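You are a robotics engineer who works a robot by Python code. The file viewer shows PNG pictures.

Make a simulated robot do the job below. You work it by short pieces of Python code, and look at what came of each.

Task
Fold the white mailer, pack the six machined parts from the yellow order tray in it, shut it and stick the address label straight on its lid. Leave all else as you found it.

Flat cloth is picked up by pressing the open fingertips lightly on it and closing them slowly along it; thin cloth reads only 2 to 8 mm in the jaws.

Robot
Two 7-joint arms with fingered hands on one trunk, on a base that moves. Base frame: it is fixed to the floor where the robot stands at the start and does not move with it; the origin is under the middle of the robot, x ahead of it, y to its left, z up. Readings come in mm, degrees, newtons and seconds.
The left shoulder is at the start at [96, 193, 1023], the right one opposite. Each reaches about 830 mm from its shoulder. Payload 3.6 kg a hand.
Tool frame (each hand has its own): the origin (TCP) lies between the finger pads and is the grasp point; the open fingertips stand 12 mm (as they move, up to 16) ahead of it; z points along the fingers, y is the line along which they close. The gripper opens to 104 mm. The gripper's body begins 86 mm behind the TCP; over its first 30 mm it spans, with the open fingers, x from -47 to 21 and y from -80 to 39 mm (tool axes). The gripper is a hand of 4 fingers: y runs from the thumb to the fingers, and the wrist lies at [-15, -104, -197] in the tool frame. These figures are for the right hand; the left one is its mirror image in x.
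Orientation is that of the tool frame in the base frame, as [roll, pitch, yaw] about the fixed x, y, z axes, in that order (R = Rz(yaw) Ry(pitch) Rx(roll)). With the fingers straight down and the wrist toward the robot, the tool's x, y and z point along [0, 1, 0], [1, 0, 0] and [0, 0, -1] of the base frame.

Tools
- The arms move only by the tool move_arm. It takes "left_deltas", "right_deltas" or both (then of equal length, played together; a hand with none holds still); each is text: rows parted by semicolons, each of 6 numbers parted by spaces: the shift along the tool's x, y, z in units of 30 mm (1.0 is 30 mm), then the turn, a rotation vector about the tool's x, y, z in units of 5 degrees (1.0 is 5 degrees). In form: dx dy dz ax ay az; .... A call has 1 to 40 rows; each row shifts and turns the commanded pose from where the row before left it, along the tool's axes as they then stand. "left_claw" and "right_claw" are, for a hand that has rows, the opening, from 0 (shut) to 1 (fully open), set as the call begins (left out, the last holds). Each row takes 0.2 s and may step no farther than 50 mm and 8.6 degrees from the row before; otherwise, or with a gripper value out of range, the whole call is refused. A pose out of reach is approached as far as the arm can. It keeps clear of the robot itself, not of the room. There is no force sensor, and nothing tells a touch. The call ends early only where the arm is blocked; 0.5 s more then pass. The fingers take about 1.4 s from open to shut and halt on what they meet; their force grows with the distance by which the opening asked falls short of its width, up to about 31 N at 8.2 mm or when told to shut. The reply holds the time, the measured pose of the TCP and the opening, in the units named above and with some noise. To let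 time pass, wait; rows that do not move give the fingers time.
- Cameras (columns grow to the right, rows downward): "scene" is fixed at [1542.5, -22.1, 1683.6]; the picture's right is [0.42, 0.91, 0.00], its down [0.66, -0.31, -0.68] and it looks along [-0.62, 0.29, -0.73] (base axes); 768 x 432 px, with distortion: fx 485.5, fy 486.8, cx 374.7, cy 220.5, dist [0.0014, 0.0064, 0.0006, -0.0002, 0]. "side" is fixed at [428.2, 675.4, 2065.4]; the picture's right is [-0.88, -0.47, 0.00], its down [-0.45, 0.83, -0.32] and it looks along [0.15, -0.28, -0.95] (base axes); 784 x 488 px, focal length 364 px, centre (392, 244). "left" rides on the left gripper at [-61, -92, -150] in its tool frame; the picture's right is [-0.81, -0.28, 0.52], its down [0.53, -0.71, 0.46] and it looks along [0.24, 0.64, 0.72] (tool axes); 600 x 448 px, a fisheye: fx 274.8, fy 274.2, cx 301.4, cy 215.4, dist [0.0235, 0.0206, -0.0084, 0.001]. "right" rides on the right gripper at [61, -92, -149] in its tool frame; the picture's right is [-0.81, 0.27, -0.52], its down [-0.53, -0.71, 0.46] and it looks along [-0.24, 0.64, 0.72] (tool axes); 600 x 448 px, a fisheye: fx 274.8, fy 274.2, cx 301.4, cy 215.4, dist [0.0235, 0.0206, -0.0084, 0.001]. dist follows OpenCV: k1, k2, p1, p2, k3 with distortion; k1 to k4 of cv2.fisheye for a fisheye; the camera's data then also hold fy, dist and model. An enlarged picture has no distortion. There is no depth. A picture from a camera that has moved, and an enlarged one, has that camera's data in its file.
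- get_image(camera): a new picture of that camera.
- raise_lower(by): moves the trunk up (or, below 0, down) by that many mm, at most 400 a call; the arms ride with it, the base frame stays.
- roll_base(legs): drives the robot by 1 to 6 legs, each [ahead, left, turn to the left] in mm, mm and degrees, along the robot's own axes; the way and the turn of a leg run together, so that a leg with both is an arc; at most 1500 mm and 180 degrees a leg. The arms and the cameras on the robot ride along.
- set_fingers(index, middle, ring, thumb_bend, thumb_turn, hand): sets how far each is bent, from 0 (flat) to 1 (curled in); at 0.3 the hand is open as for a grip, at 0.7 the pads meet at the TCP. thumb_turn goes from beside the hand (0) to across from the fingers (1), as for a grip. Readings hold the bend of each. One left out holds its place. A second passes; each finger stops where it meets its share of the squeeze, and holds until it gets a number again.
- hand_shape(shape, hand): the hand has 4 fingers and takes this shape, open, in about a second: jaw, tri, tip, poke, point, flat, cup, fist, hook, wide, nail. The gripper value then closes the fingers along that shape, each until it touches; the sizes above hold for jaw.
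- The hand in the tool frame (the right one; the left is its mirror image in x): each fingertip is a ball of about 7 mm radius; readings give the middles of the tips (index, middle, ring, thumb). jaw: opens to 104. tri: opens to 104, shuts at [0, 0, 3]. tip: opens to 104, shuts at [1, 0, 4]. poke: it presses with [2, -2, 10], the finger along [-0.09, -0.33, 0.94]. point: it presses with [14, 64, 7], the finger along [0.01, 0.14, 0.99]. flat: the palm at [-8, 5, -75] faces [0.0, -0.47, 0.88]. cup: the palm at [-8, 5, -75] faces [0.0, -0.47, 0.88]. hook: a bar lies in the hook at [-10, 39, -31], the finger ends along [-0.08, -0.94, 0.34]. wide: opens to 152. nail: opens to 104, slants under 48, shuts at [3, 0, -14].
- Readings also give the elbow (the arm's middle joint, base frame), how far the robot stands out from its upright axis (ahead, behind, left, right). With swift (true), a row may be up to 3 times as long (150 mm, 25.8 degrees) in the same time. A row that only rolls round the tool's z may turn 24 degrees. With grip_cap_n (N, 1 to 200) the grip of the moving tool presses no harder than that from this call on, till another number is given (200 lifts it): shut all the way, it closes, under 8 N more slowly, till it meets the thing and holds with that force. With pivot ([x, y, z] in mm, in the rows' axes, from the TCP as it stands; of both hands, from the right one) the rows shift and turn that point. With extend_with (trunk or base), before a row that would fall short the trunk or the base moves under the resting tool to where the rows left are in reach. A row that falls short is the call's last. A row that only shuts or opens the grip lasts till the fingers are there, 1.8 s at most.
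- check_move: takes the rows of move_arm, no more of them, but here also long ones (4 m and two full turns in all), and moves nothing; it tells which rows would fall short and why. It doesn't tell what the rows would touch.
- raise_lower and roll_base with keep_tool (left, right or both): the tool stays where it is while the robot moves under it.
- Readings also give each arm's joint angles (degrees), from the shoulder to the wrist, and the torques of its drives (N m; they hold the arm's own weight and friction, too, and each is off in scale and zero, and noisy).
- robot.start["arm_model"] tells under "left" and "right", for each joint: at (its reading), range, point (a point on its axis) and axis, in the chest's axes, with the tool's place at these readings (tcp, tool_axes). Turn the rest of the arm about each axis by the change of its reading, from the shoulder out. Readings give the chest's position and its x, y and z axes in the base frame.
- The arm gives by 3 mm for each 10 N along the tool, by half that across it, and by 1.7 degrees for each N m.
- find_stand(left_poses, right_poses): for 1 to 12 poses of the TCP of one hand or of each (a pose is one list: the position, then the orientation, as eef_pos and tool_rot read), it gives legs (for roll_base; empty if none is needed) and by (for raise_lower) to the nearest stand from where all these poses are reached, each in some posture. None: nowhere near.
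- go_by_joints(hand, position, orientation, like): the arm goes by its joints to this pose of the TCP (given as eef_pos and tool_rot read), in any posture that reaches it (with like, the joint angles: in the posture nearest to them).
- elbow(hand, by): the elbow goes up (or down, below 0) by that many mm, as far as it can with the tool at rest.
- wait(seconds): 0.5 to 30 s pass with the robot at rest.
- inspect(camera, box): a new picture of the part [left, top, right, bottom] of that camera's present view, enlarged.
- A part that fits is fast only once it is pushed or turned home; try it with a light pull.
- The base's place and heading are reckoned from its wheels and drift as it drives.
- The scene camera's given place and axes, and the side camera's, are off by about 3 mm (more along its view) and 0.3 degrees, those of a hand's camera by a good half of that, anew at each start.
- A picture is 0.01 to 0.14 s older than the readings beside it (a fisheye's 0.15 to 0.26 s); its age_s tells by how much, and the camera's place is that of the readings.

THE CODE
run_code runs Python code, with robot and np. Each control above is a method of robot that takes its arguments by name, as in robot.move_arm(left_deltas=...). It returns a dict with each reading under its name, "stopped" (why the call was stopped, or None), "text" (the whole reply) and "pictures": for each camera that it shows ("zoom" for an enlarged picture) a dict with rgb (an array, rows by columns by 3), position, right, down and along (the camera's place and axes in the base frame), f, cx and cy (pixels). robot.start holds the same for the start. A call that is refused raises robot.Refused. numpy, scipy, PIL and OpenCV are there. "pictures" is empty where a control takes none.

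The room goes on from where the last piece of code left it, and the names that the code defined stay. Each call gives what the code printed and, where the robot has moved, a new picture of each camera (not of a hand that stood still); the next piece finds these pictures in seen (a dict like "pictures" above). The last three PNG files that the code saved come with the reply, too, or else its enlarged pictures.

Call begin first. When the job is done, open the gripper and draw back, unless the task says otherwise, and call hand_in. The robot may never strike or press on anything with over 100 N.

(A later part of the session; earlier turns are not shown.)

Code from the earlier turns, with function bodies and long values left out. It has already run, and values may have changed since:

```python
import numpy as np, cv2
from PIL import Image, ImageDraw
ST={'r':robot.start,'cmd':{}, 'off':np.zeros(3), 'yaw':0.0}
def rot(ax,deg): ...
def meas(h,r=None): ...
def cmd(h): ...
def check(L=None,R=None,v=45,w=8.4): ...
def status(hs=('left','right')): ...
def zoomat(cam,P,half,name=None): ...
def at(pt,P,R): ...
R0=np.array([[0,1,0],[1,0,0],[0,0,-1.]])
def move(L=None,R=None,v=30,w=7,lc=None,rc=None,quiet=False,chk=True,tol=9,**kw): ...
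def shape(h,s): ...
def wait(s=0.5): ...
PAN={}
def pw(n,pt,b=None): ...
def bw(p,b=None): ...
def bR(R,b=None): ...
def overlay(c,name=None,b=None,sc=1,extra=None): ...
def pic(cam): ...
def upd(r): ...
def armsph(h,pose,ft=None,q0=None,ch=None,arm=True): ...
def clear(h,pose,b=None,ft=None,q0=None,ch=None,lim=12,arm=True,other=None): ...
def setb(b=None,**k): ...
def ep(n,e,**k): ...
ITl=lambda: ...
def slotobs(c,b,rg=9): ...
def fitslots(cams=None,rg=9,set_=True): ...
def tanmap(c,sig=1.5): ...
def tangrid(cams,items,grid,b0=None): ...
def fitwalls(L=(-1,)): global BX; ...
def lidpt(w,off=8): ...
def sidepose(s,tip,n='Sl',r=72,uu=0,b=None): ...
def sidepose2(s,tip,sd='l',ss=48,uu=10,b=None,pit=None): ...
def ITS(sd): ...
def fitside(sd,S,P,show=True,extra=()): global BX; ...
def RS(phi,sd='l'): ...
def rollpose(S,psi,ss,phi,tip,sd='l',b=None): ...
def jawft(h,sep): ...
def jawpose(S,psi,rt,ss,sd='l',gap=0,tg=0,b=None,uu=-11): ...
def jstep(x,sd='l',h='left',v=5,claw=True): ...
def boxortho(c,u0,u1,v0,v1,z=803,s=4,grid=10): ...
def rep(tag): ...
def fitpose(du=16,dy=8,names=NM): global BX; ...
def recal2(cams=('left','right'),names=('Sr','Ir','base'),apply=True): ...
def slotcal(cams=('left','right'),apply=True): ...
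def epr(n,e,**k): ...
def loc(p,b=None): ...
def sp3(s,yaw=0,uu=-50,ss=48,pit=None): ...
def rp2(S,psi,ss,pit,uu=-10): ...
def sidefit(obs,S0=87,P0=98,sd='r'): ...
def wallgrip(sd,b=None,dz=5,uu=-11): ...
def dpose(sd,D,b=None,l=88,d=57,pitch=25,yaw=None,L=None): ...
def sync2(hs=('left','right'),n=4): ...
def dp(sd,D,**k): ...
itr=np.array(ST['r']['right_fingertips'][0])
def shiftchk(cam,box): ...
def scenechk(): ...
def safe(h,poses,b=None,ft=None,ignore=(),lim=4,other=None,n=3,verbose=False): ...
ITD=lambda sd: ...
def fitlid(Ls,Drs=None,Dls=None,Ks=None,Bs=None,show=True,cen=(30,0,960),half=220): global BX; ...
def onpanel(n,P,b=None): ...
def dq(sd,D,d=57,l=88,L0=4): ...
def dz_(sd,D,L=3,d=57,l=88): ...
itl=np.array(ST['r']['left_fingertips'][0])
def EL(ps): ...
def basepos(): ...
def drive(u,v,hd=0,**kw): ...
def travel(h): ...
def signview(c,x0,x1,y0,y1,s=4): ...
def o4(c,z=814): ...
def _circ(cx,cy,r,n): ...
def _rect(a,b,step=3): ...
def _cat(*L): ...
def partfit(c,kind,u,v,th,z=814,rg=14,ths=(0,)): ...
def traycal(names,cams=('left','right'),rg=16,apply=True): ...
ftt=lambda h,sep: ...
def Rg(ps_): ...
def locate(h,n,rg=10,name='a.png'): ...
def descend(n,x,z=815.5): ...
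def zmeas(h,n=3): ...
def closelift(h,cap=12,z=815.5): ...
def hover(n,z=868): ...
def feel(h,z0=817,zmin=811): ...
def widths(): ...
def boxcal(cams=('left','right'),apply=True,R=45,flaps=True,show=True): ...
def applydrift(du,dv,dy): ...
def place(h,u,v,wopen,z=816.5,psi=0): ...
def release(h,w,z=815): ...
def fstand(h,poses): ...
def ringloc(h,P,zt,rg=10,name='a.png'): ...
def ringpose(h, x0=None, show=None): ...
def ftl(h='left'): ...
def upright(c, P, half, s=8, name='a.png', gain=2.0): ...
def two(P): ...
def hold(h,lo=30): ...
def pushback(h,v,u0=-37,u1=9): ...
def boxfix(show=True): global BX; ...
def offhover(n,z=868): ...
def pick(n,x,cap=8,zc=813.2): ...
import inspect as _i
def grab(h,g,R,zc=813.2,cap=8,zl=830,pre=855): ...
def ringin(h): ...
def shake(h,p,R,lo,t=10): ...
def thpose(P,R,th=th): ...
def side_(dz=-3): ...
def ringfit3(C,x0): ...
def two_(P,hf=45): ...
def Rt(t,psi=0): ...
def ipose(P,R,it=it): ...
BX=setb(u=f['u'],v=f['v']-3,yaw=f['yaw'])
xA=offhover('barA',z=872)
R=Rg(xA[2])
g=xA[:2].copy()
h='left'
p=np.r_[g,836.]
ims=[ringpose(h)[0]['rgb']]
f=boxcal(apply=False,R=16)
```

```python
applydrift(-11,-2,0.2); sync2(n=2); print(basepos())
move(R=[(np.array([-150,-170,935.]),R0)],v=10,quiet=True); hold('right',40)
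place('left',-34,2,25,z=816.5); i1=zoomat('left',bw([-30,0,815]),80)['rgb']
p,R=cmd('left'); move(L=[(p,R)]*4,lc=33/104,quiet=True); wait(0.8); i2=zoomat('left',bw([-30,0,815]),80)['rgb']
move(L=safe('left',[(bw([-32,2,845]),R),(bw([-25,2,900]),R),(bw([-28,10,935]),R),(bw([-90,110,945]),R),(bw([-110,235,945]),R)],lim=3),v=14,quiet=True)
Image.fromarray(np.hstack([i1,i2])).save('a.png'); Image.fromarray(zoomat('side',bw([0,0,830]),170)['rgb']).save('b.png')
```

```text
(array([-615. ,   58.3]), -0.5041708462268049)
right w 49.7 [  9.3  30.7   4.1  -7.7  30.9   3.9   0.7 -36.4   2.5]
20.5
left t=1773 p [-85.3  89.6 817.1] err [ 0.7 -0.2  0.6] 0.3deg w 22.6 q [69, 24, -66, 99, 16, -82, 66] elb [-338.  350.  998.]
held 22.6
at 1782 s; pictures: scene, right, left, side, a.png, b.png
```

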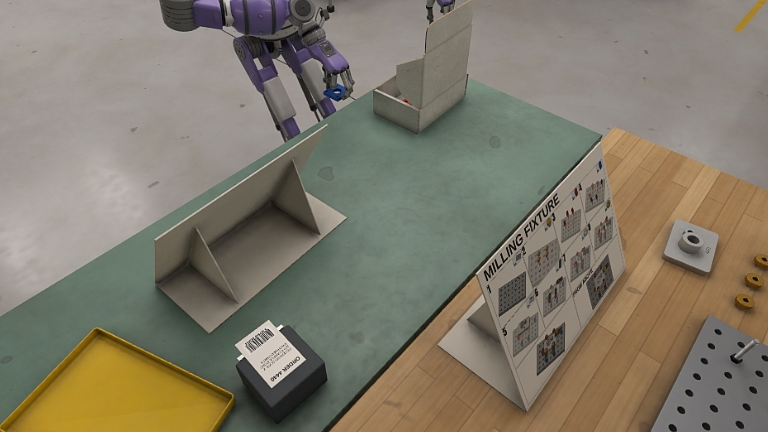

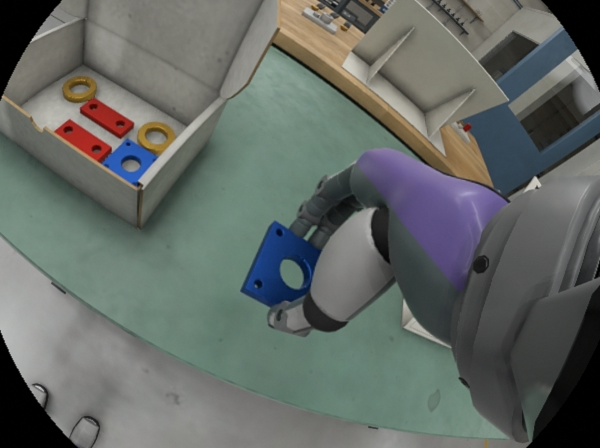

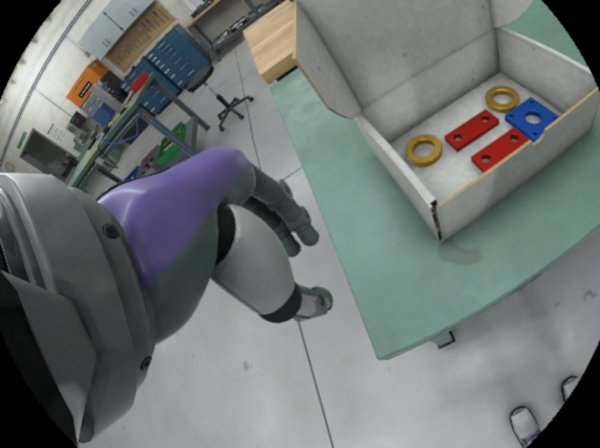

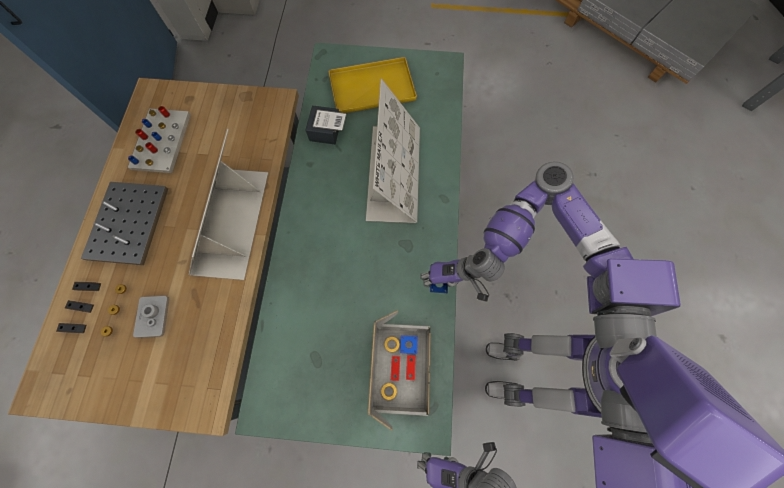

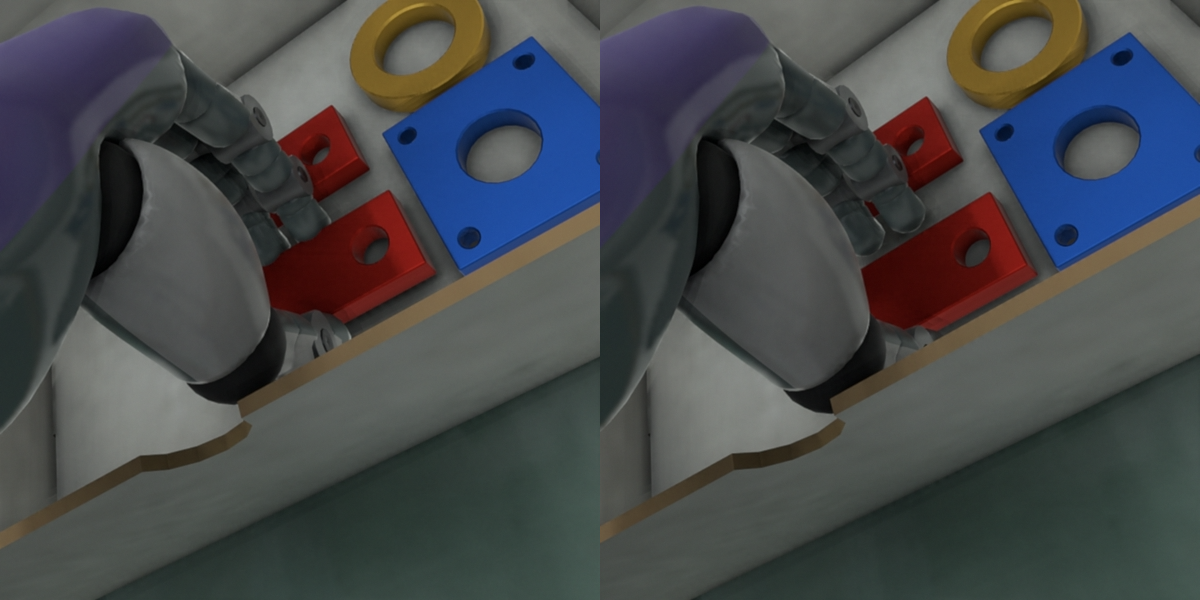

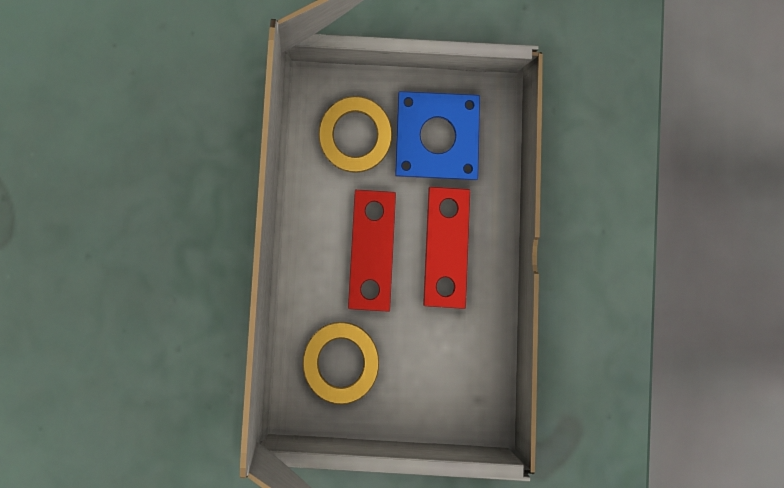

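```python
move(L=[(bw([-110,290,945]),bR(R0))],v=15,quiet=True)
move(R=safe('right',[(bw([-90,-100,940]),bR(R0)),(bw([-75,60,940]),bR(R0))],lim=8,other=armsph('left',meas('left'))),v=14,quiet=True); hold('right',40)
place('right',-26,72,55,z=824.5)
p,R=cmd('right'); i1=zoomat('right',bw([-20,70,815]),70)['rgb']
move(R=[(p,R)]*4,rc=62/104,quiet=True); wait(0.8); i2=zoomat('right',bw([-20,70,815]),70)['rgb']; print(ftl('right'))
move(R=safe('right',[(bw([-24,70,850]),R),(bw([-20,66,900]),R),(bw([-25,50,935]),R),(bw([-95,-150,945]),R)],lim=3),v=14,quiet=True)
move(L=[(bw([-95,150,945]),bR(R0))],v=15,quiet=True)
Image.fromarray(np.hstack([i1,i2])).save('a.png'); Image.fromarray(zoomat('side',bw([0,0,830]),170)['rgb']).save('b.png')
```

```text
right w 49.3 [  7.5  29.7   4.   -9.1  29.2   3.5  -0.2 -36.4   2.9]
49.3
right t=1792 p [-80.2 161.2 824.4] err [ 0.4  1.2 -0.1] 0.1deg w 49.3 q [95, 3, -99, 80, 34, -72, 88] elb [-263. -128. 1093.]
held 49.3
[  8.5  37.5   3.7  -7.6  37.7   4.4   0.4 -39.    3.5]
at 1803 s; pictures: scene, right, left, side, a.png, b.png
```

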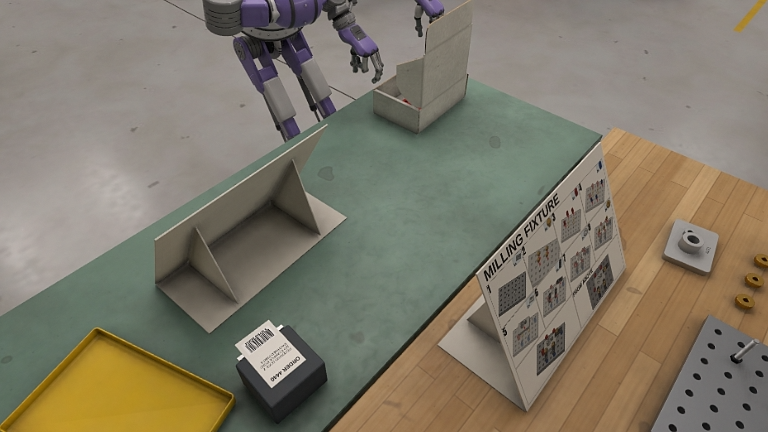

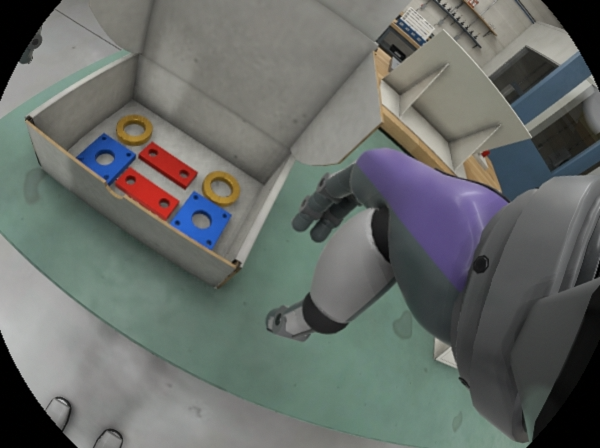

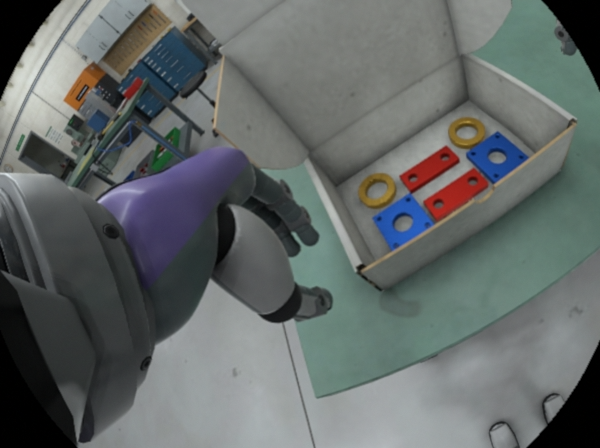

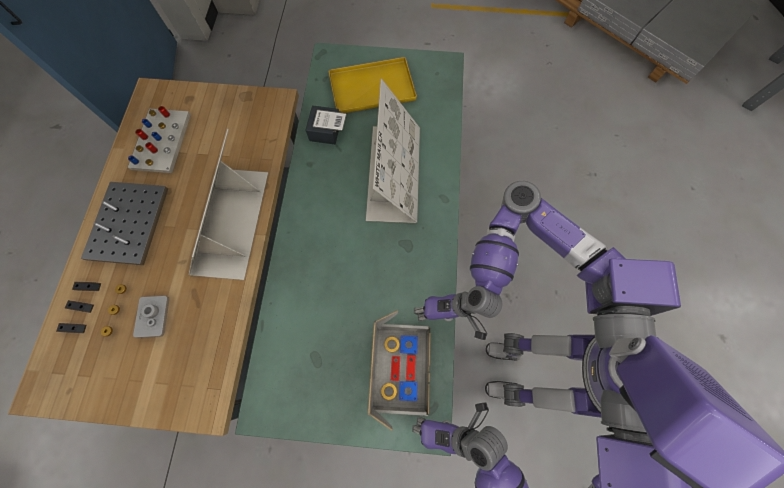

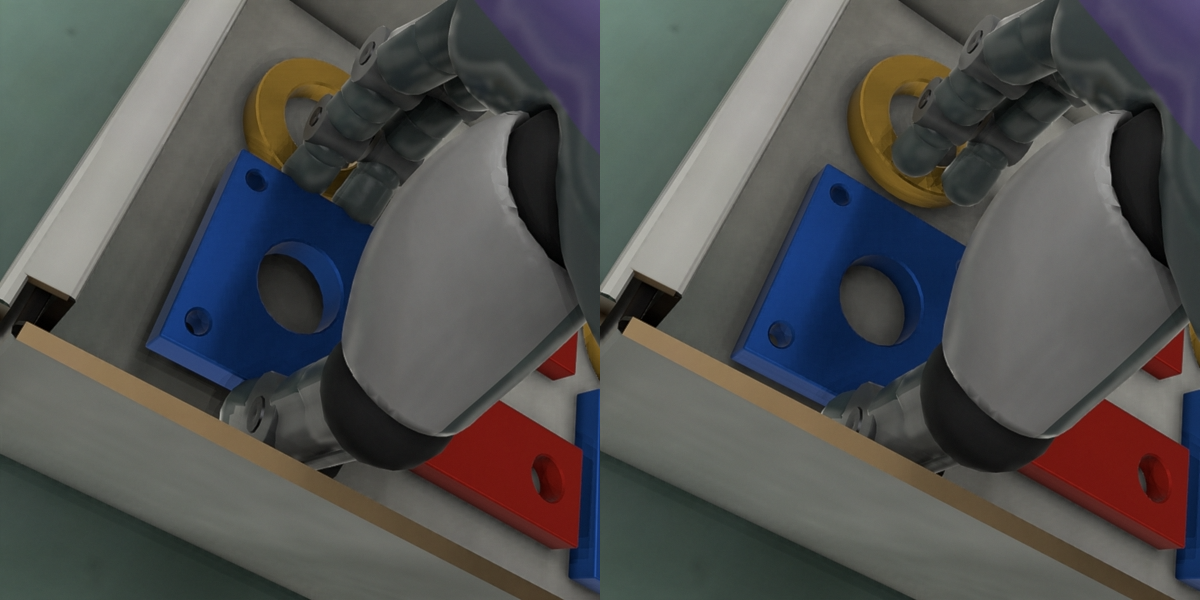

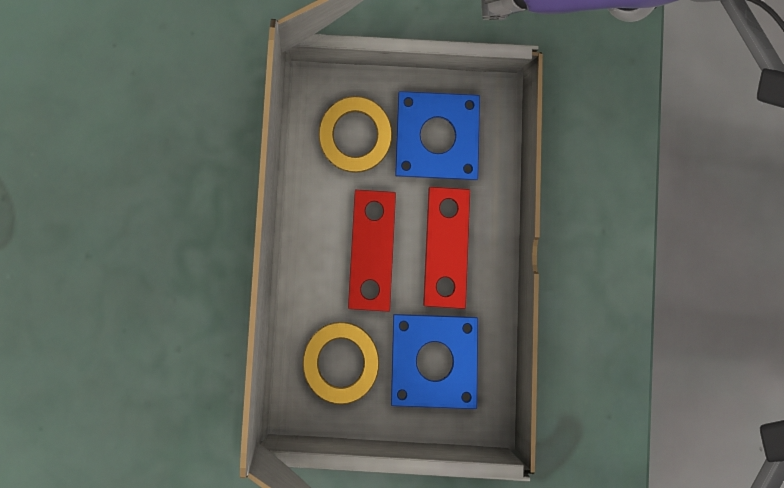

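```python
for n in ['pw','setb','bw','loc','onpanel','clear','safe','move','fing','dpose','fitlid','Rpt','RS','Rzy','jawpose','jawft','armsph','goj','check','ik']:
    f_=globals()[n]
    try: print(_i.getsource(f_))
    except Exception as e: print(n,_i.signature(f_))
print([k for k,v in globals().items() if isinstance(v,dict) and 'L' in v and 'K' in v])
Image.fromarray(zoomat('side',[10,-630,940],260)['rgb']).rotate(90,expand=True).save('a.png')
```

```text
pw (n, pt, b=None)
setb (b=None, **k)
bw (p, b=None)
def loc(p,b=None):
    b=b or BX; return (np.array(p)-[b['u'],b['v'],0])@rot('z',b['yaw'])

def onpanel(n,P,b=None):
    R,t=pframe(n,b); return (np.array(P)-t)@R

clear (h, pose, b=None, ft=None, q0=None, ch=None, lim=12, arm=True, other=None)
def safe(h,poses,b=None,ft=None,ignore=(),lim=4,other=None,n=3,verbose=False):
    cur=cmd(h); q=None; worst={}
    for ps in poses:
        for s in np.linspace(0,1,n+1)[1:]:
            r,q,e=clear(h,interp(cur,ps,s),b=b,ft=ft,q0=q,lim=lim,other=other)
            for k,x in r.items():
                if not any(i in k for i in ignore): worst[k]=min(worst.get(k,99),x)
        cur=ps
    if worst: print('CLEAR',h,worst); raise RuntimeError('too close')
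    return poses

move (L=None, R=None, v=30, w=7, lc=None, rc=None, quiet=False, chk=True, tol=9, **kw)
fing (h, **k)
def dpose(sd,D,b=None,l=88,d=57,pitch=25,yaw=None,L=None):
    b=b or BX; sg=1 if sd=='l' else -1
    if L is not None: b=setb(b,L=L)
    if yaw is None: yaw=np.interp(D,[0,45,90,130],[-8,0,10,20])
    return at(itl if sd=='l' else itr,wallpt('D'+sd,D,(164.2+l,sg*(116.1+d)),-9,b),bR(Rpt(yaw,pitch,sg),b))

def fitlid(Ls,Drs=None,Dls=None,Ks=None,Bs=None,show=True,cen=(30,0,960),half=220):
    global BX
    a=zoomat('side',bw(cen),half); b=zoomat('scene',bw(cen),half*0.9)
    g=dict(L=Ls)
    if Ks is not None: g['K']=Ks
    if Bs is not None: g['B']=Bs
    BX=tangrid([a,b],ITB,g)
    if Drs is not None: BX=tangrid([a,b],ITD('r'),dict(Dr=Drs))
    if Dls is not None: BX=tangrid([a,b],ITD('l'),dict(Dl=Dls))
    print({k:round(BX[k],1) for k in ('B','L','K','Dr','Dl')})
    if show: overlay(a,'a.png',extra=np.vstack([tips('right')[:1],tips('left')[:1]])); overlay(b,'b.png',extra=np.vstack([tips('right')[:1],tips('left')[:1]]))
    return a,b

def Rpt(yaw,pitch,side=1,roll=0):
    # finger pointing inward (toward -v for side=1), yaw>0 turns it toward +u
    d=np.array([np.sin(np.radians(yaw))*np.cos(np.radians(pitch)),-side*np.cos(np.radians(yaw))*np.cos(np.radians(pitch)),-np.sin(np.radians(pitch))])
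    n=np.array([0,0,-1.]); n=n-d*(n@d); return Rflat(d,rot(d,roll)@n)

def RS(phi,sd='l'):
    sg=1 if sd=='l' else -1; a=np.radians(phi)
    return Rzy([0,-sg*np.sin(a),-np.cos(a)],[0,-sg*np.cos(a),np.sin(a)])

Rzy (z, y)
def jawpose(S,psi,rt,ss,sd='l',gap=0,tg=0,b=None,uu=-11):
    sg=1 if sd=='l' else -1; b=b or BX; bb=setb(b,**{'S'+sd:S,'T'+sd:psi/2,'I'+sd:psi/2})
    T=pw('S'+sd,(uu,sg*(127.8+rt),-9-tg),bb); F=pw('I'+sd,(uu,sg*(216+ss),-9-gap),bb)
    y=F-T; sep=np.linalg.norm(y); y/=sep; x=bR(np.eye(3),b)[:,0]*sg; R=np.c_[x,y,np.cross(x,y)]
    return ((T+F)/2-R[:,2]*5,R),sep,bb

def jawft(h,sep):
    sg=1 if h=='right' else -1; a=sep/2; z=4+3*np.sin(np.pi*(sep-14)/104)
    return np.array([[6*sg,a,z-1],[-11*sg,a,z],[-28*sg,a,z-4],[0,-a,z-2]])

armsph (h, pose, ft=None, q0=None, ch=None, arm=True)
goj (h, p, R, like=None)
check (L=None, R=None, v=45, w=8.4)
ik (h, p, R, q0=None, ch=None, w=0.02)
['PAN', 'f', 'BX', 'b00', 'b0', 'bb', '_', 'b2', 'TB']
at 1803 s; pictures: a.png
```

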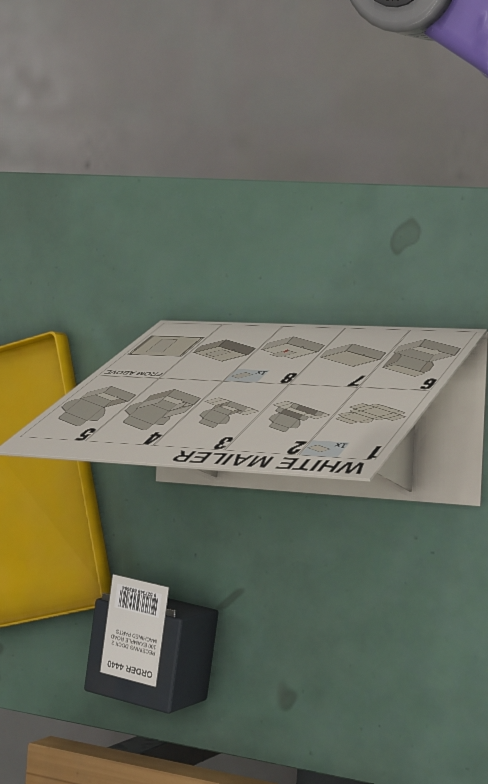

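```python
for k in ('base','B','L','K','Dl','F','Il','Tl','Sl'):
    if k in PAN: print(k,PAN[k])
print(BX)
for n,pt in (('L',(164.8,0,0)),('L',(329,0,0)),('K',(403,0,0)),('K',(403,0,-2.6)),('F',(-164.8,0,0)),('F',(-164.8,0,-2.6)),('Il',(0,250,0)),('Il',(0,250,-2.6)),('Dl',(297,188.6,0))):
    print(n,pt,loc(pw(n,pt)))
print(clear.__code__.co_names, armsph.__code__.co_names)
print(armsph('right',(np.zeros(3),np.eye(3)),arm=False))
```

```text
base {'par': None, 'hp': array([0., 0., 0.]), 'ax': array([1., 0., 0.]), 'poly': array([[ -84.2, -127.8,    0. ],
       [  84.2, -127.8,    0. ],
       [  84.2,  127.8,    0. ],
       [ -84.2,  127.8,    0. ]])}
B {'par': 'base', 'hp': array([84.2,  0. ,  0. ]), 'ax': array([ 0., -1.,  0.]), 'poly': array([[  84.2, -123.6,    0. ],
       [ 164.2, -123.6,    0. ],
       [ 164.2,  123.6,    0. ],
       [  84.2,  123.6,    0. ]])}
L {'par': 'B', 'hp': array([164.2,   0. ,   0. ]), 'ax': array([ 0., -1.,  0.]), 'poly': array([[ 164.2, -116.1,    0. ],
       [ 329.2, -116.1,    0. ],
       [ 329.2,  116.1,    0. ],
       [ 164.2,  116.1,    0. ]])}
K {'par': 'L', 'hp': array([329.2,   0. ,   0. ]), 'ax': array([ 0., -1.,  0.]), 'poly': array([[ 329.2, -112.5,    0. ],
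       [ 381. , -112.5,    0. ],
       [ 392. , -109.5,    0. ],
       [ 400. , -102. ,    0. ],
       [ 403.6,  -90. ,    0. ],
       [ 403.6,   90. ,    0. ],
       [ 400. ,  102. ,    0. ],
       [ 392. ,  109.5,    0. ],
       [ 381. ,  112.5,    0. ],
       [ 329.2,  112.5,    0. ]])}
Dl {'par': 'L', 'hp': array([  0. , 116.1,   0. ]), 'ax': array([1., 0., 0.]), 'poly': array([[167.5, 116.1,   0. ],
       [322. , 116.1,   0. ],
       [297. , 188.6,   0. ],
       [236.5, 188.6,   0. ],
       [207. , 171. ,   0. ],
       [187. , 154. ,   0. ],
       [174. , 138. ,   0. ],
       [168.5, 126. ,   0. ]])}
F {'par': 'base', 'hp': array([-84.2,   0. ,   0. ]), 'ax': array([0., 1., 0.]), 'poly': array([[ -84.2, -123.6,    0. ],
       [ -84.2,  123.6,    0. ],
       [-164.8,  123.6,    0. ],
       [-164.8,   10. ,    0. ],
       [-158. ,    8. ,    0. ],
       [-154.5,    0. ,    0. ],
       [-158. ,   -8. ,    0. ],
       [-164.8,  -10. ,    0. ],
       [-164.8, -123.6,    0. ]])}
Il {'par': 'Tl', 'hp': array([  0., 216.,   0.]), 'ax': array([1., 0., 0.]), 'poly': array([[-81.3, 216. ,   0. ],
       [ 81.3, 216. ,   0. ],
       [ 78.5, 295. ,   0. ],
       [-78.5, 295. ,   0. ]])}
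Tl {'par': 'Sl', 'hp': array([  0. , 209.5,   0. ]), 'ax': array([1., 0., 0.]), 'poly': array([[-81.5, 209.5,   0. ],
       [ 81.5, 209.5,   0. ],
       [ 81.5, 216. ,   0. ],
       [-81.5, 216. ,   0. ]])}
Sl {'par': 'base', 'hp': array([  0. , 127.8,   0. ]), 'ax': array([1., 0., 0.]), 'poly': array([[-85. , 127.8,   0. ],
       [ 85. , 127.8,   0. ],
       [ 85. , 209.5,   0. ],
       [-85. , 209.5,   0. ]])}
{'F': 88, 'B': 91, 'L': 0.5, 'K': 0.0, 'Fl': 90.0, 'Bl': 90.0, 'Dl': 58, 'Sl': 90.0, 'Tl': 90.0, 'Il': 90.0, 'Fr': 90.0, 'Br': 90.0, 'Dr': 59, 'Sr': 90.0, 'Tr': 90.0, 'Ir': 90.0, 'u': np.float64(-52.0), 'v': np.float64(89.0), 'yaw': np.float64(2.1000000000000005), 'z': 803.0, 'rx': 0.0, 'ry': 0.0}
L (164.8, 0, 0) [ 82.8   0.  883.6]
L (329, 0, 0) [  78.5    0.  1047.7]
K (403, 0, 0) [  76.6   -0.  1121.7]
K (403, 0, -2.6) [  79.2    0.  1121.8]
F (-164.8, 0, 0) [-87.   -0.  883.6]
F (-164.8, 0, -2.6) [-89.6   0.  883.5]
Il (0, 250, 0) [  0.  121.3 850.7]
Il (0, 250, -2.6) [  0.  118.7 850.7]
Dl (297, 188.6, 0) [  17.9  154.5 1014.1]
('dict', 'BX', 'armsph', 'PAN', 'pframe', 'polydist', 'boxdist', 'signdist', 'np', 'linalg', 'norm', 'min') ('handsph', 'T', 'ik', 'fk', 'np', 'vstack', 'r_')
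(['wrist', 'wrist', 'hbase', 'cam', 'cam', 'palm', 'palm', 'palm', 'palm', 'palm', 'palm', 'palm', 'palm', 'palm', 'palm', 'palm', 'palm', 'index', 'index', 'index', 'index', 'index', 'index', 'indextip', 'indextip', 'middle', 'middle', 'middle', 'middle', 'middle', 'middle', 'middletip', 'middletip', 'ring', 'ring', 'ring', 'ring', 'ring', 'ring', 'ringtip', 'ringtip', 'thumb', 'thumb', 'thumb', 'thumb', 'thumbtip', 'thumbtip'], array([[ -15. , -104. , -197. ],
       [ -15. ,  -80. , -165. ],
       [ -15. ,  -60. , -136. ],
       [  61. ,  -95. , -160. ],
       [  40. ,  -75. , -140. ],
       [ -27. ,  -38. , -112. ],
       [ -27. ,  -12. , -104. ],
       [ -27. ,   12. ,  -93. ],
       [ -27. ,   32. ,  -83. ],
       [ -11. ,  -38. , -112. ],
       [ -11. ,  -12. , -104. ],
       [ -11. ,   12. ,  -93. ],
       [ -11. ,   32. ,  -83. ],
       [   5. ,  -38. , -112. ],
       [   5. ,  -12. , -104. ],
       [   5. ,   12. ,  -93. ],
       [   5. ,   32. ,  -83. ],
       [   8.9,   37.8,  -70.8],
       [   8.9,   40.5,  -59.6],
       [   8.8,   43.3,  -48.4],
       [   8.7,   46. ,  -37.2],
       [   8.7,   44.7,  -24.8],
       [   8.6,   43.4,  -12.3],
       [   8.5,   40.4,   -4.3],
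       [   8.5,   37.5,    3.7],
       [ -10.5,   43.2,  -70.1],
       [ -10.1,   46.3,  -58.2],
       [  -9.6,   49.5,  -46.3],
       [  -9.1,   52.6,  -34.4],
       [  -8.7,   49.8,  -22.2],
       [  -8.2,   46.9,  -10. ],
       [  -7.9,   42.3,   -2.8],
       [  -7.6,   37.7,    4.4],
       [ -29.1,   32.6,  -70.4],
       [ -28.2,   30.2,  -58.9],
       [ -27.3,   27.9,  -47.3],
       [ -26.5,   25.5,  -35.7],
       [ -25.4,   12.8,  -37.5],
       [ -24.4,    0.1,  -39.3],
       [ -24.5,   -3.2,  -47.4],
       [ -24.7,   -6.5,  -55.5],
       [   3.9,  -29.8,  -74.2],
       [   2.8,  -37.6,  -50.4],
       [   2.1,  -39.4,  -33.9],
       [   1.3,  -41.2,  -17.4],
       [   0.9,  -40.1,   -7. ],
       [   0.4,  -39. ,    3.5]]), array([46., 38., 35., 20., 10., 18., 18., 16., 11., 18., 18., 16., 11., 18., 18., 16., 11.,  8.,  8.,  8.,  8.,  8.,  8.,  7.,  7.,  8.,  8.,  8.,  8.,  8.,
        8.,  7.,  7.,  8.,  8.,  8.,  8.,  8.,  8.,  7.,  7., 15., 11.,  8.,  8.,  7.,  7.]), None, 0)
at 1803 s; pictures: none, as the robot has not moved
```

```python
move(L=[(np.array([-200,260,1010.]),R0)],R=[(np.array([-200,-90,1010.]),R0)],v=20,grip_cap_n=200,quiet=True)
shape('left','poke'); shape('right','point'); print(ST['r']['left_fingertips'],ST['r']['right_fingertips'],ST['r']['right_bend'],ST['r']['left_bend'],itl,itr)
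pkl=np.array(ST['r']['left_fingertips'][0]); ptr=np.array(ST['r']['right_fingertips'][0])
def Rsup(yaw,pitch,rho,sg=1):
    z=np.array([np.cos(np.radians(yaw))*np.cos(np.radians(pitch)),sg*np.sin(np.radians(yaw))*np.cos(np.radians(pitch)),-np.sin(np.radians(pitch))])
    up=np.array([0,0,1.]); up=up-z*(up@z); up/=np.linalg.norm(up); side=np.cross(z,up)*sg
    y=np.cos(np.radians(rho))*up+np.sin(np.radians(rho))*side; return bR(np.c_[np.cross(y,z),y,z])
bK=setb(K=103)
for yaw,pitch,rho,l in ((25,5,80,135),(30,10,60,128),(35,5,70,135),(40,10,70,130)):
    ps=at(ptr,pw('L',(164.2+l,-8,7)),Rsup(yaw,pitch,rho)); print(yaw,pitch,rho,l,clear('right',ps,b=bK,lim=20))
def kpose(K,b=None,r=56,v=8,t=None,psi=-15,tip=None,off=-9.6):
    b=setb(b or BX,K=K); t=np.interp(K,[0,100],[19,30]) if t is None else t
    return at(pkl if tip is None else tip,pw('K',(329.2+r,v,off),b),bR(rot('z',psi)@rot('y',-t)@R0,b)),b
sup=at(ptr,pw('L',(164.2+135,-8,7)),Rsup(30,5,75))
for K in (0,30,60,90,103):
    ps,b_=kpose(K); print(K,clear('left',ps,b=b_,lim=20,other=armsph('right',sup)))
```

```text
[[-1.3, 0.6, 2.7], [8.9, -3.9, -47.9], [25.5, -7.1, -55.0], [-5.4, -2.4, -41.3]] [[14.3, 65.4, -0.3], [-9.1, -6.2, -55.5], [-24.5, -10.2, -60.2], [19.4, 33.5, -27.4]] [0.27, 0.99, 0.98, 0.98, 0.59] [0.71, 0.93, 0.95, 1.0, 1.0] [-11.2  92.3 -20.8] [ 11.3  94.2 -22.6]
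25 5 80 135 ({'index-L': 14, 'indextip-L': -1, 'palm-K': 18, 'index-K': 4, 'indextip-K': 17, 'thumb-K': 9, 'thumbtip-K': 7}, array([ 75.5,   5.6, -84.5,  85.9, -41.4, -88. , 171. ]), 0.045056077983551136)
30 10 60 128 ({'index-L': 13, 'indextip-L': -1, 'index-K': 11}, array([  87.2,   12.2, -105.5,   87.6,  -38.9,  -87.3,  171. ]), 0.03310647925817236)
35 5 70 135 ({'index-L': 13, 'indextip-L': -1, 'palm-K': 18, 'index-K': 7, 'indextip-K': 17, 'thumb-K': 17, 'thumbtip-K': 12}, array([ 75.8,  14.9, -88.7,  90.6, -48.3, -76.7, 171. ]), 0.05048226186584783)
40 10 70 130 ({'index-L': 12, 'indextip-L': -1, 'palm-K': 15, 'index-K': 7, 'thumb-K': 18, 'thumbtip-K': 14}, array([ 82.2,  19.7, -95.2,  96.4, -40.3, -74.7, 171. ]), 0.03689897757222304)
0 ({'index-K': 2, 'indextip-K': 2, 'middle-K': 11, 'middletip-K': 16, 'ring-K': 14, 'thumb-K': 13, 'thumbtip-K': 13}, array([ 96.8,  26.6, -53.7,  96.6,  35.6, -77.5,  42.3]), 0.011376232592412834)
30 ({'index-K': 10, 'indextip-K': 2, 'middle-K': 19, 'thumb-K': 10, 'thumbtip-K': 15}, array([ 93.3,  29.8, -53.7, 106.8,  31.4, -79.2,  47.3]), 0.008315001427985514)
60 ({'index-K': 16, 'indextip-K': 2, 'thumb-K': 16}, array([ 88.3,  32.5, -54.3, 114.9,  25.2, -79. ,  51.6]), 0.006891835522891381)
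90 ({'index-K': 19, 'indextip-K': 3}, array([ 82.3,  34.4, -55.5, 119.3,  17.2, -76. ,  54.7]), 0.007632901736228068)
103 ({'index-K': 19, 'indextip-K': 3, 'indextip-OTHER': 10}, array([ 79.9,  34.8, -56.1, 119.6,  13.9, -74. ,  55.5]), 0.008372433952971915)
at 1808 s; pictures: scene, right, left, side
```

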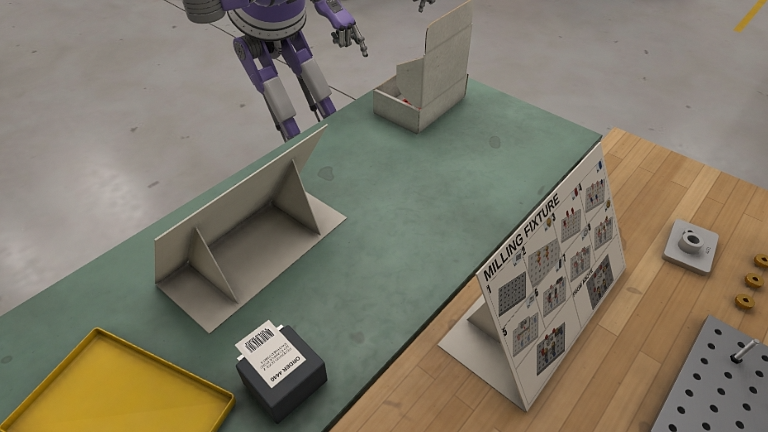

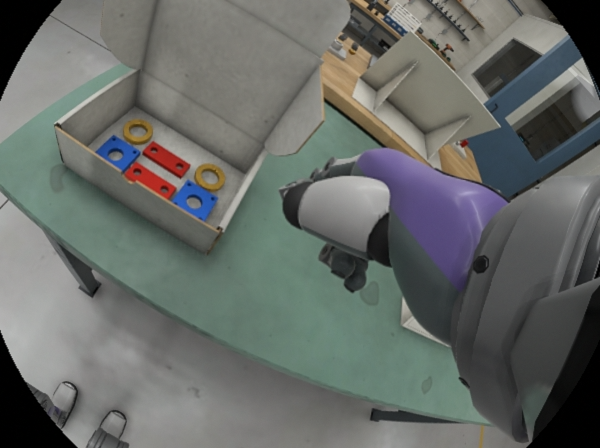

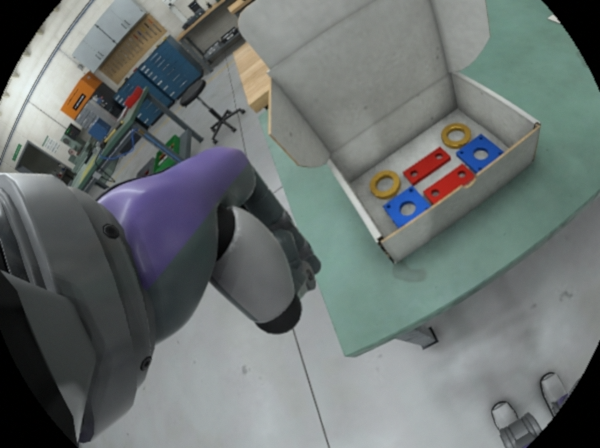

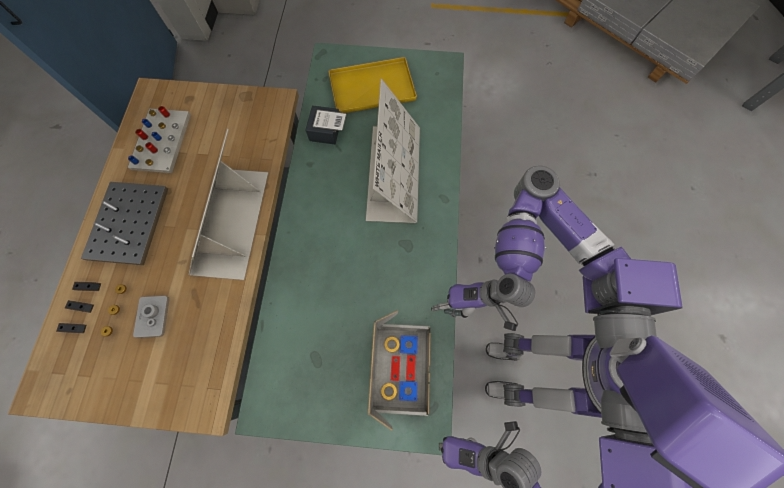

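```python
for yaw in (25,35,45):
  for pitch,rho,l in ((5,35,135),(5,50,135),(10,45,130),(10,30,130)):
    ps=at(ptr,pw('L',(164.2+l,-8,7)),Rsup(yaw,pitch,rho)); r,q,e=clear('right',ps,b=bK,lim=25); print(yaw,pitch,rho,l,{k:v for k,v in r.items() if not k.endswith('-L')},q.round(),round(e,2))
```

```text
25 5 35 135 {'wrist-F': -10, 'hbase-F': -7, 'index-K': 13, 'indextip-K': 17} [  93.    7. -123.   73.  -45.  -94.  171.] 0.04
25 5 50 135 {'wrist-F': 12, 'hbase-F': 9, 'index-K': 12, 'indextip-K': 17, 'thumbtip-K': 23} [  86.    8. -109.   77.  -46.  -91.  171.] 0.04
25 10 45 130 {'wrist-F': 17, 'hbase-F': 11, 'palm-K': 25, 'index-K': 13, 'indextip-K': 21} [  89.   10. -112.   81.  -43.  -90.  166.] 0.05
25 10 30 130 {'wrist-F': -3, 'hbase-F': -3, 'index-K': 15, 'indextip-K': 21} [  93.   11. -122.   78.  -47.  -90.  164.] 0.04
35 5 35 135 {'wrist-F': -15, 'hbase-F': -5, 'index-K': 14, 'indextip-K': 17} [  81.   18. -103.   76.  -69.  -74.  171.] 0.1
35 5 50 135 {'wrist-F': 11, 'hbase-F': 8, 'palm-K': 23, 'index-K': 12, 'indextip-K': 17, 'thumbtip-K': 23} [ 79.  17. -97.  82. -61. -75. 171.] 0.07
35 10 45 130 {'wrist-F': 14, 'hbase-F': 10, 'palm-K': 22, 'index-K': 14, 'indextip-K': 21} [  89.   17. -112.   85.  -50.  -81.  171.] 0.04
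35 10 30 130 {'wrist-F': -10, 'hbase-F': -2, 'palm-K': 24, 'index-K': 15, 'indextip-K': 22, 'wrist-Fr': 17, 'wrist-Sr': 20, 'wrist-Tr': 16, 'wrist-Ir': 17} [  94.   17. -122.   80.  -56.  -81.  171.] 0.04
45 5 35 135 {'wrist-F': -23, 'hbase-F': 0, 'palm-K': 24, 'index-K': 15, 'indextip-K': 18, 'wrist-Fr': -2, 'hbase-Fr': 20, 'wrist-Sr': 2, 'hbase-Sr': 21, 'wrist-Tr': -3, 'hbase-Tr': 16, 'wrist-Ir': -3, 'hbase-Ir': 16} [ 66.  23. -76.  81. -90. -49. 171.] 15.0
45 5 50 135 {'wrist-F': 6, 'hbase-F': 8, 'palm-K': 21, 'index-K': 13, 'indextip-K': 17, 'thumbtip-K': 22} [ 55.  18. -60.  85. -89. -40. 171.] 2.51
45 10 45 130 {'wrist-F': 8, 'hbase-F': 10, 'palm-K': 20, 'index-K': 15, 'indextip-K': 22} [ 73.  25. -87.  86. -72. -55. 171.] 0.15
45 10 30 130 {'wrist-F': -18, 'hbase-F': 4, 'palm-K': 22, 'index-K': 16, 'indextip-K': 22, 'wrist-Fr': -10, 'hbase-Fr': 12, 'wrist-Sr': -9, 'hbase-Sr': 12, 'wrist-Tr': -12, 'hbase-Tr': 7, 'wrist-Ir': -12, 'hbase-Ir': 7} [ 70.  26. -81.  81. -90. -48. 171.] 7.96
at 1808 s; pictures: none, as the robot has not moved
```

```python
Rs=Rsup(20,12,45); sup=at(ptr,pw('L',(164.2+130,-8,8)),Rs); print(clear('right',sup,b=bK,lim=25))
WR=[(sup[0]+[-130,-90,40],Rs),(sup[0]+[-60,-20,25],Rs),(sup[0]+[-12,0,0],Rs)]
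k0=kpose(0,off=-16)[0]; WL=[(k0[0]+[-150,90,60],k0[1]),(k0[0]+[0,0,60],k0[1]),k0]
safe('right',WR,lim=6,other=armsph('left',meas('left'))); safe('left',WL,lim=4,other=armsph('right',WR[-1]))
move(L=WL[:1],v=22,w=5,quiet=True); move(R=WR,v=18,w=6); move(L=WL[1:2],v=18); move(L=WL[2:],v=8)
a,b=fitlid(np.arange(-6,8,1.),Ks=np.arange(-4,5,2.))
```

```text
({'wrist-F': 24, 'hbase-F': 17, 'index-L': 15, 'indextip-L': 0, 'palm-K': 24, 'index-K': 10, 'indextip-K': 21}, array([  90.9,    7.1, -114.2,   81. ,  -35.9,  -95.5,  163.7]), 0.03041807742640357)
right hand would fall short: row 2, 3, 4, 5, 6, 7, 8, 9, 10, 11, 12, 13, 14 (row 2: joint 4 at its end (1 is at the shoulder); short by 7.0 mm and 5.0 degrees; another posture of the arm reaches the last pose; with extend_with the robot looks for a place from which the rows are in reach)

Traceback (most recent call last):
  File "code252", line 5, in <module>
    move(L=WL[:1],v=22,w=5,quiet=True); move(R=WR,v=18,w=6); move(L=WL[1:2],v=18); move(L=WL[2:],v=8)
                                        ~~~~^^^^^^^^^^^^^^^
RuntimeError: not in reach
at 1810 s; pictures: scene, left, side
```

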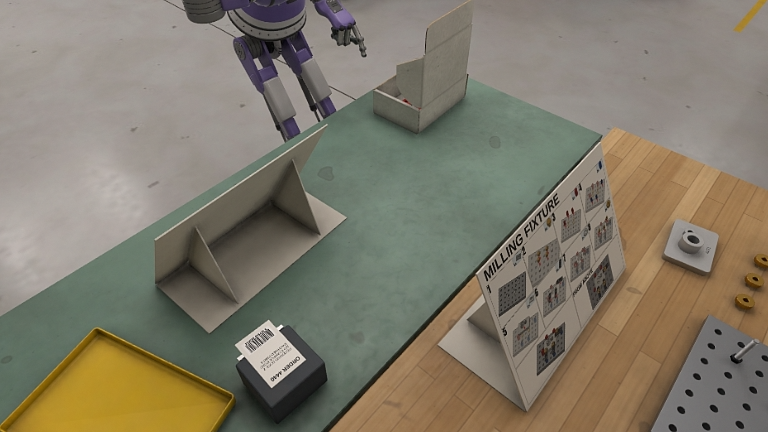

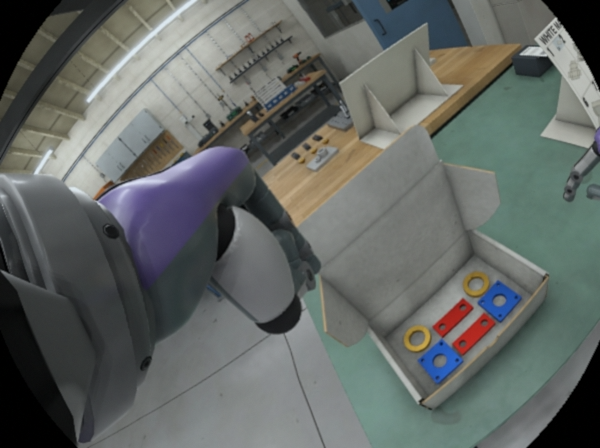

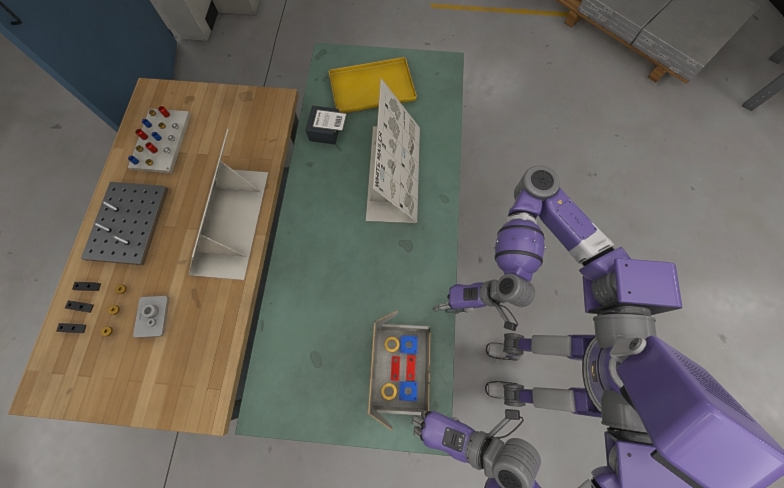

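```python
via=(bw([-105,-90,1010]),bR(rot('y',-25)@R0))
WR=[via,(sup[0]+[-85,-45,35],Rs),(sup[0]+[-45,-15,18],Rs),(sup[0]+[-12,0,0],Rs)]
safe('right',WR,lim=6,other=armsph('left',meas('left'))); print(check(R=WR))
move(R=WR,v=18,w=6); move(L=WL[1:2],v=18); move(L=WL[2:],v=8)
a,b=fitlid(np.arange(-6,8,1.),Ks=np.arange(-4,5,2.))
```

```text
every row is in reach
right fingertips at the last pose, as now bent (base frame): [[390.0, 657.0, 1011.0], [319.0, 628.0, 958.0], [320.0, 615.0, 947.0], [350.0, 652.0, 997.0]]
right t=1815 p [-17.  114.9 956.6] err [-0.5  2.1 -0.9] 0.3deg w 0.3 q [77, 11, -96, 83, -53, -87, 153] elb [-311. -171. 1006.]
left t=1817 p [  41.1  101.9 1168.1] err [ 1.5 -0.1  1.4] 0.4deg w 0.0 q [103, 22, -49, 90, 39, -82, 37] elb [-258.  344. 1162.]
left t=1819 p [  41.3  101.8 1106.2] err [ 1.8 -0.2 -0.5] 0.4deg w 0.0 q [96, 25, -52, 94, 35, -77, 40] elb [-269.  355. 1122.]
{'B': 91, 'L': 2.0, 'K': -2.0, 'Dr': 59, 'Dl': 58}
at 1819 s; pictures: scene, right, left, side, a.png, b.png
```

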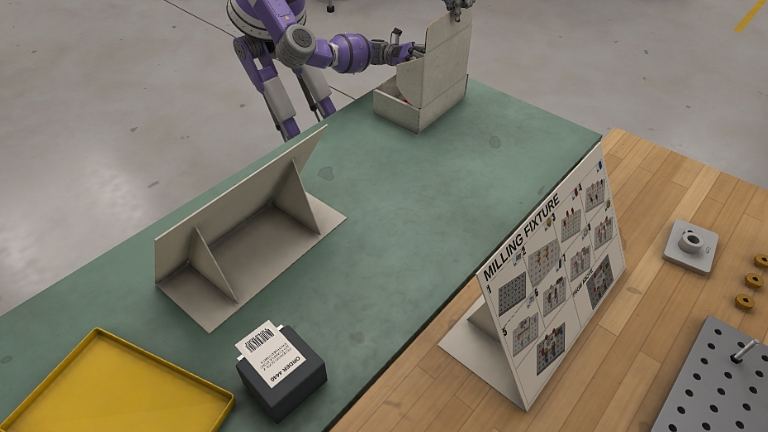

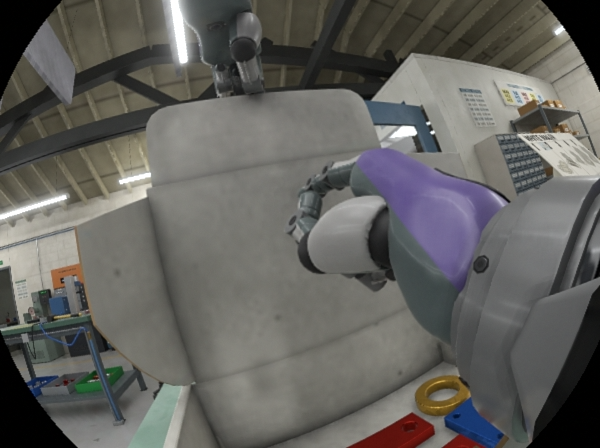

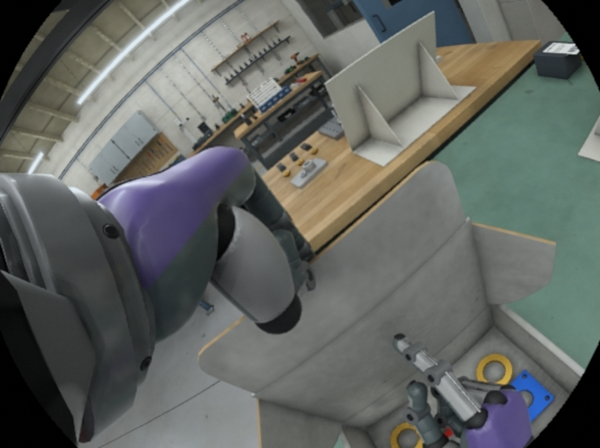

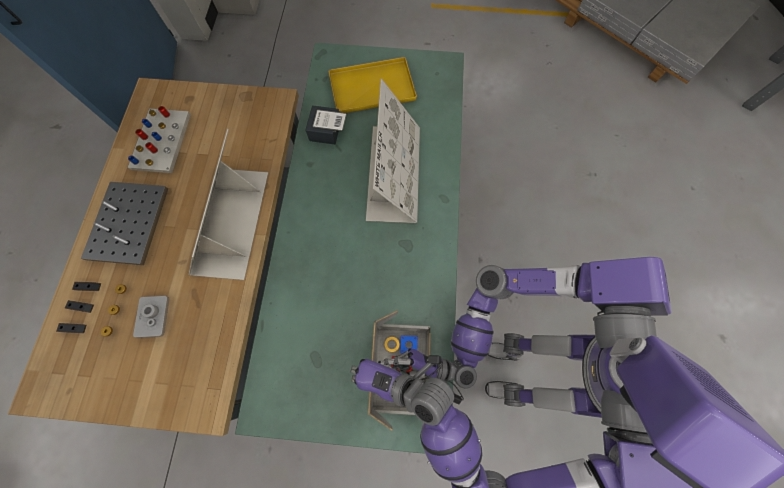

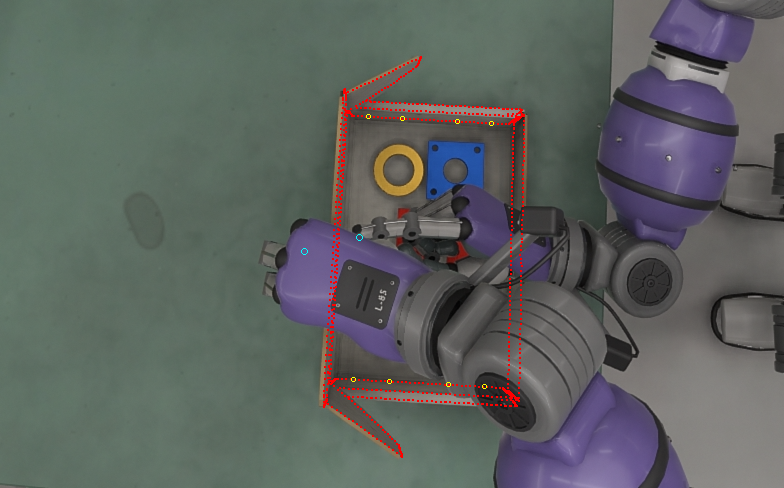

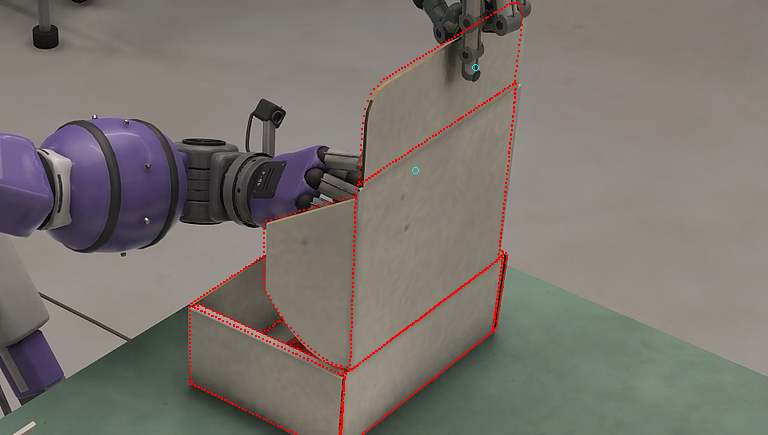

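```python
BX=setb(L=0.5,K=0); bref=dict(BX)
def kp(K,**kw): return kpose(K,b=bref,r=60-0.10*K,**kw)[0]
move(R=[sup],L=[kp(0,off=-13)],v=4,quiet=True)
move(L=[kp(K,off=-9) for K in range(0,56,5)],v=5); wait(0.5)
a,b=fitlid(np.arange(-4,16,1.),Ks=np.arange(20,60,2.)); print(ST['r']['left_fingertips'][0],ST['r']['right_fingertips'][0]); status()
```

```text
left t=1825 p [ -14.6   99.  1090.3] err [ 1.  -1.   2.6] 0.4deg w 0.0 q [88, 31, -53, 113, 26, -80, 50] elb [-292.  387. 1090.]
{'B': 91, 'L': 10.0, 'K': 20.0, 'Dr': 59, 'Dl': 58}
[-2.9, 1.7, 3.7] [13.2, 62.5, -0.1]
left t=1825 p [ -14.1   99.2 1090.2] err [ 1.6 -0.8  2.5] 0.4deg w 0.0 q [88, 31, -53, 113, 26, -80, 50] elb [-296.  388. 1094.]
right t=1825 p [ -7.  114.5 955.5] err [-2.4  1.7 -2. ] 0.5deg w 95.8 q [77, 10, -95, 80, -53, -86, 154] elb [-313. -165. 1008.]
at 1825 s; pictures: scene, right, left, side, a.png, b.png
```

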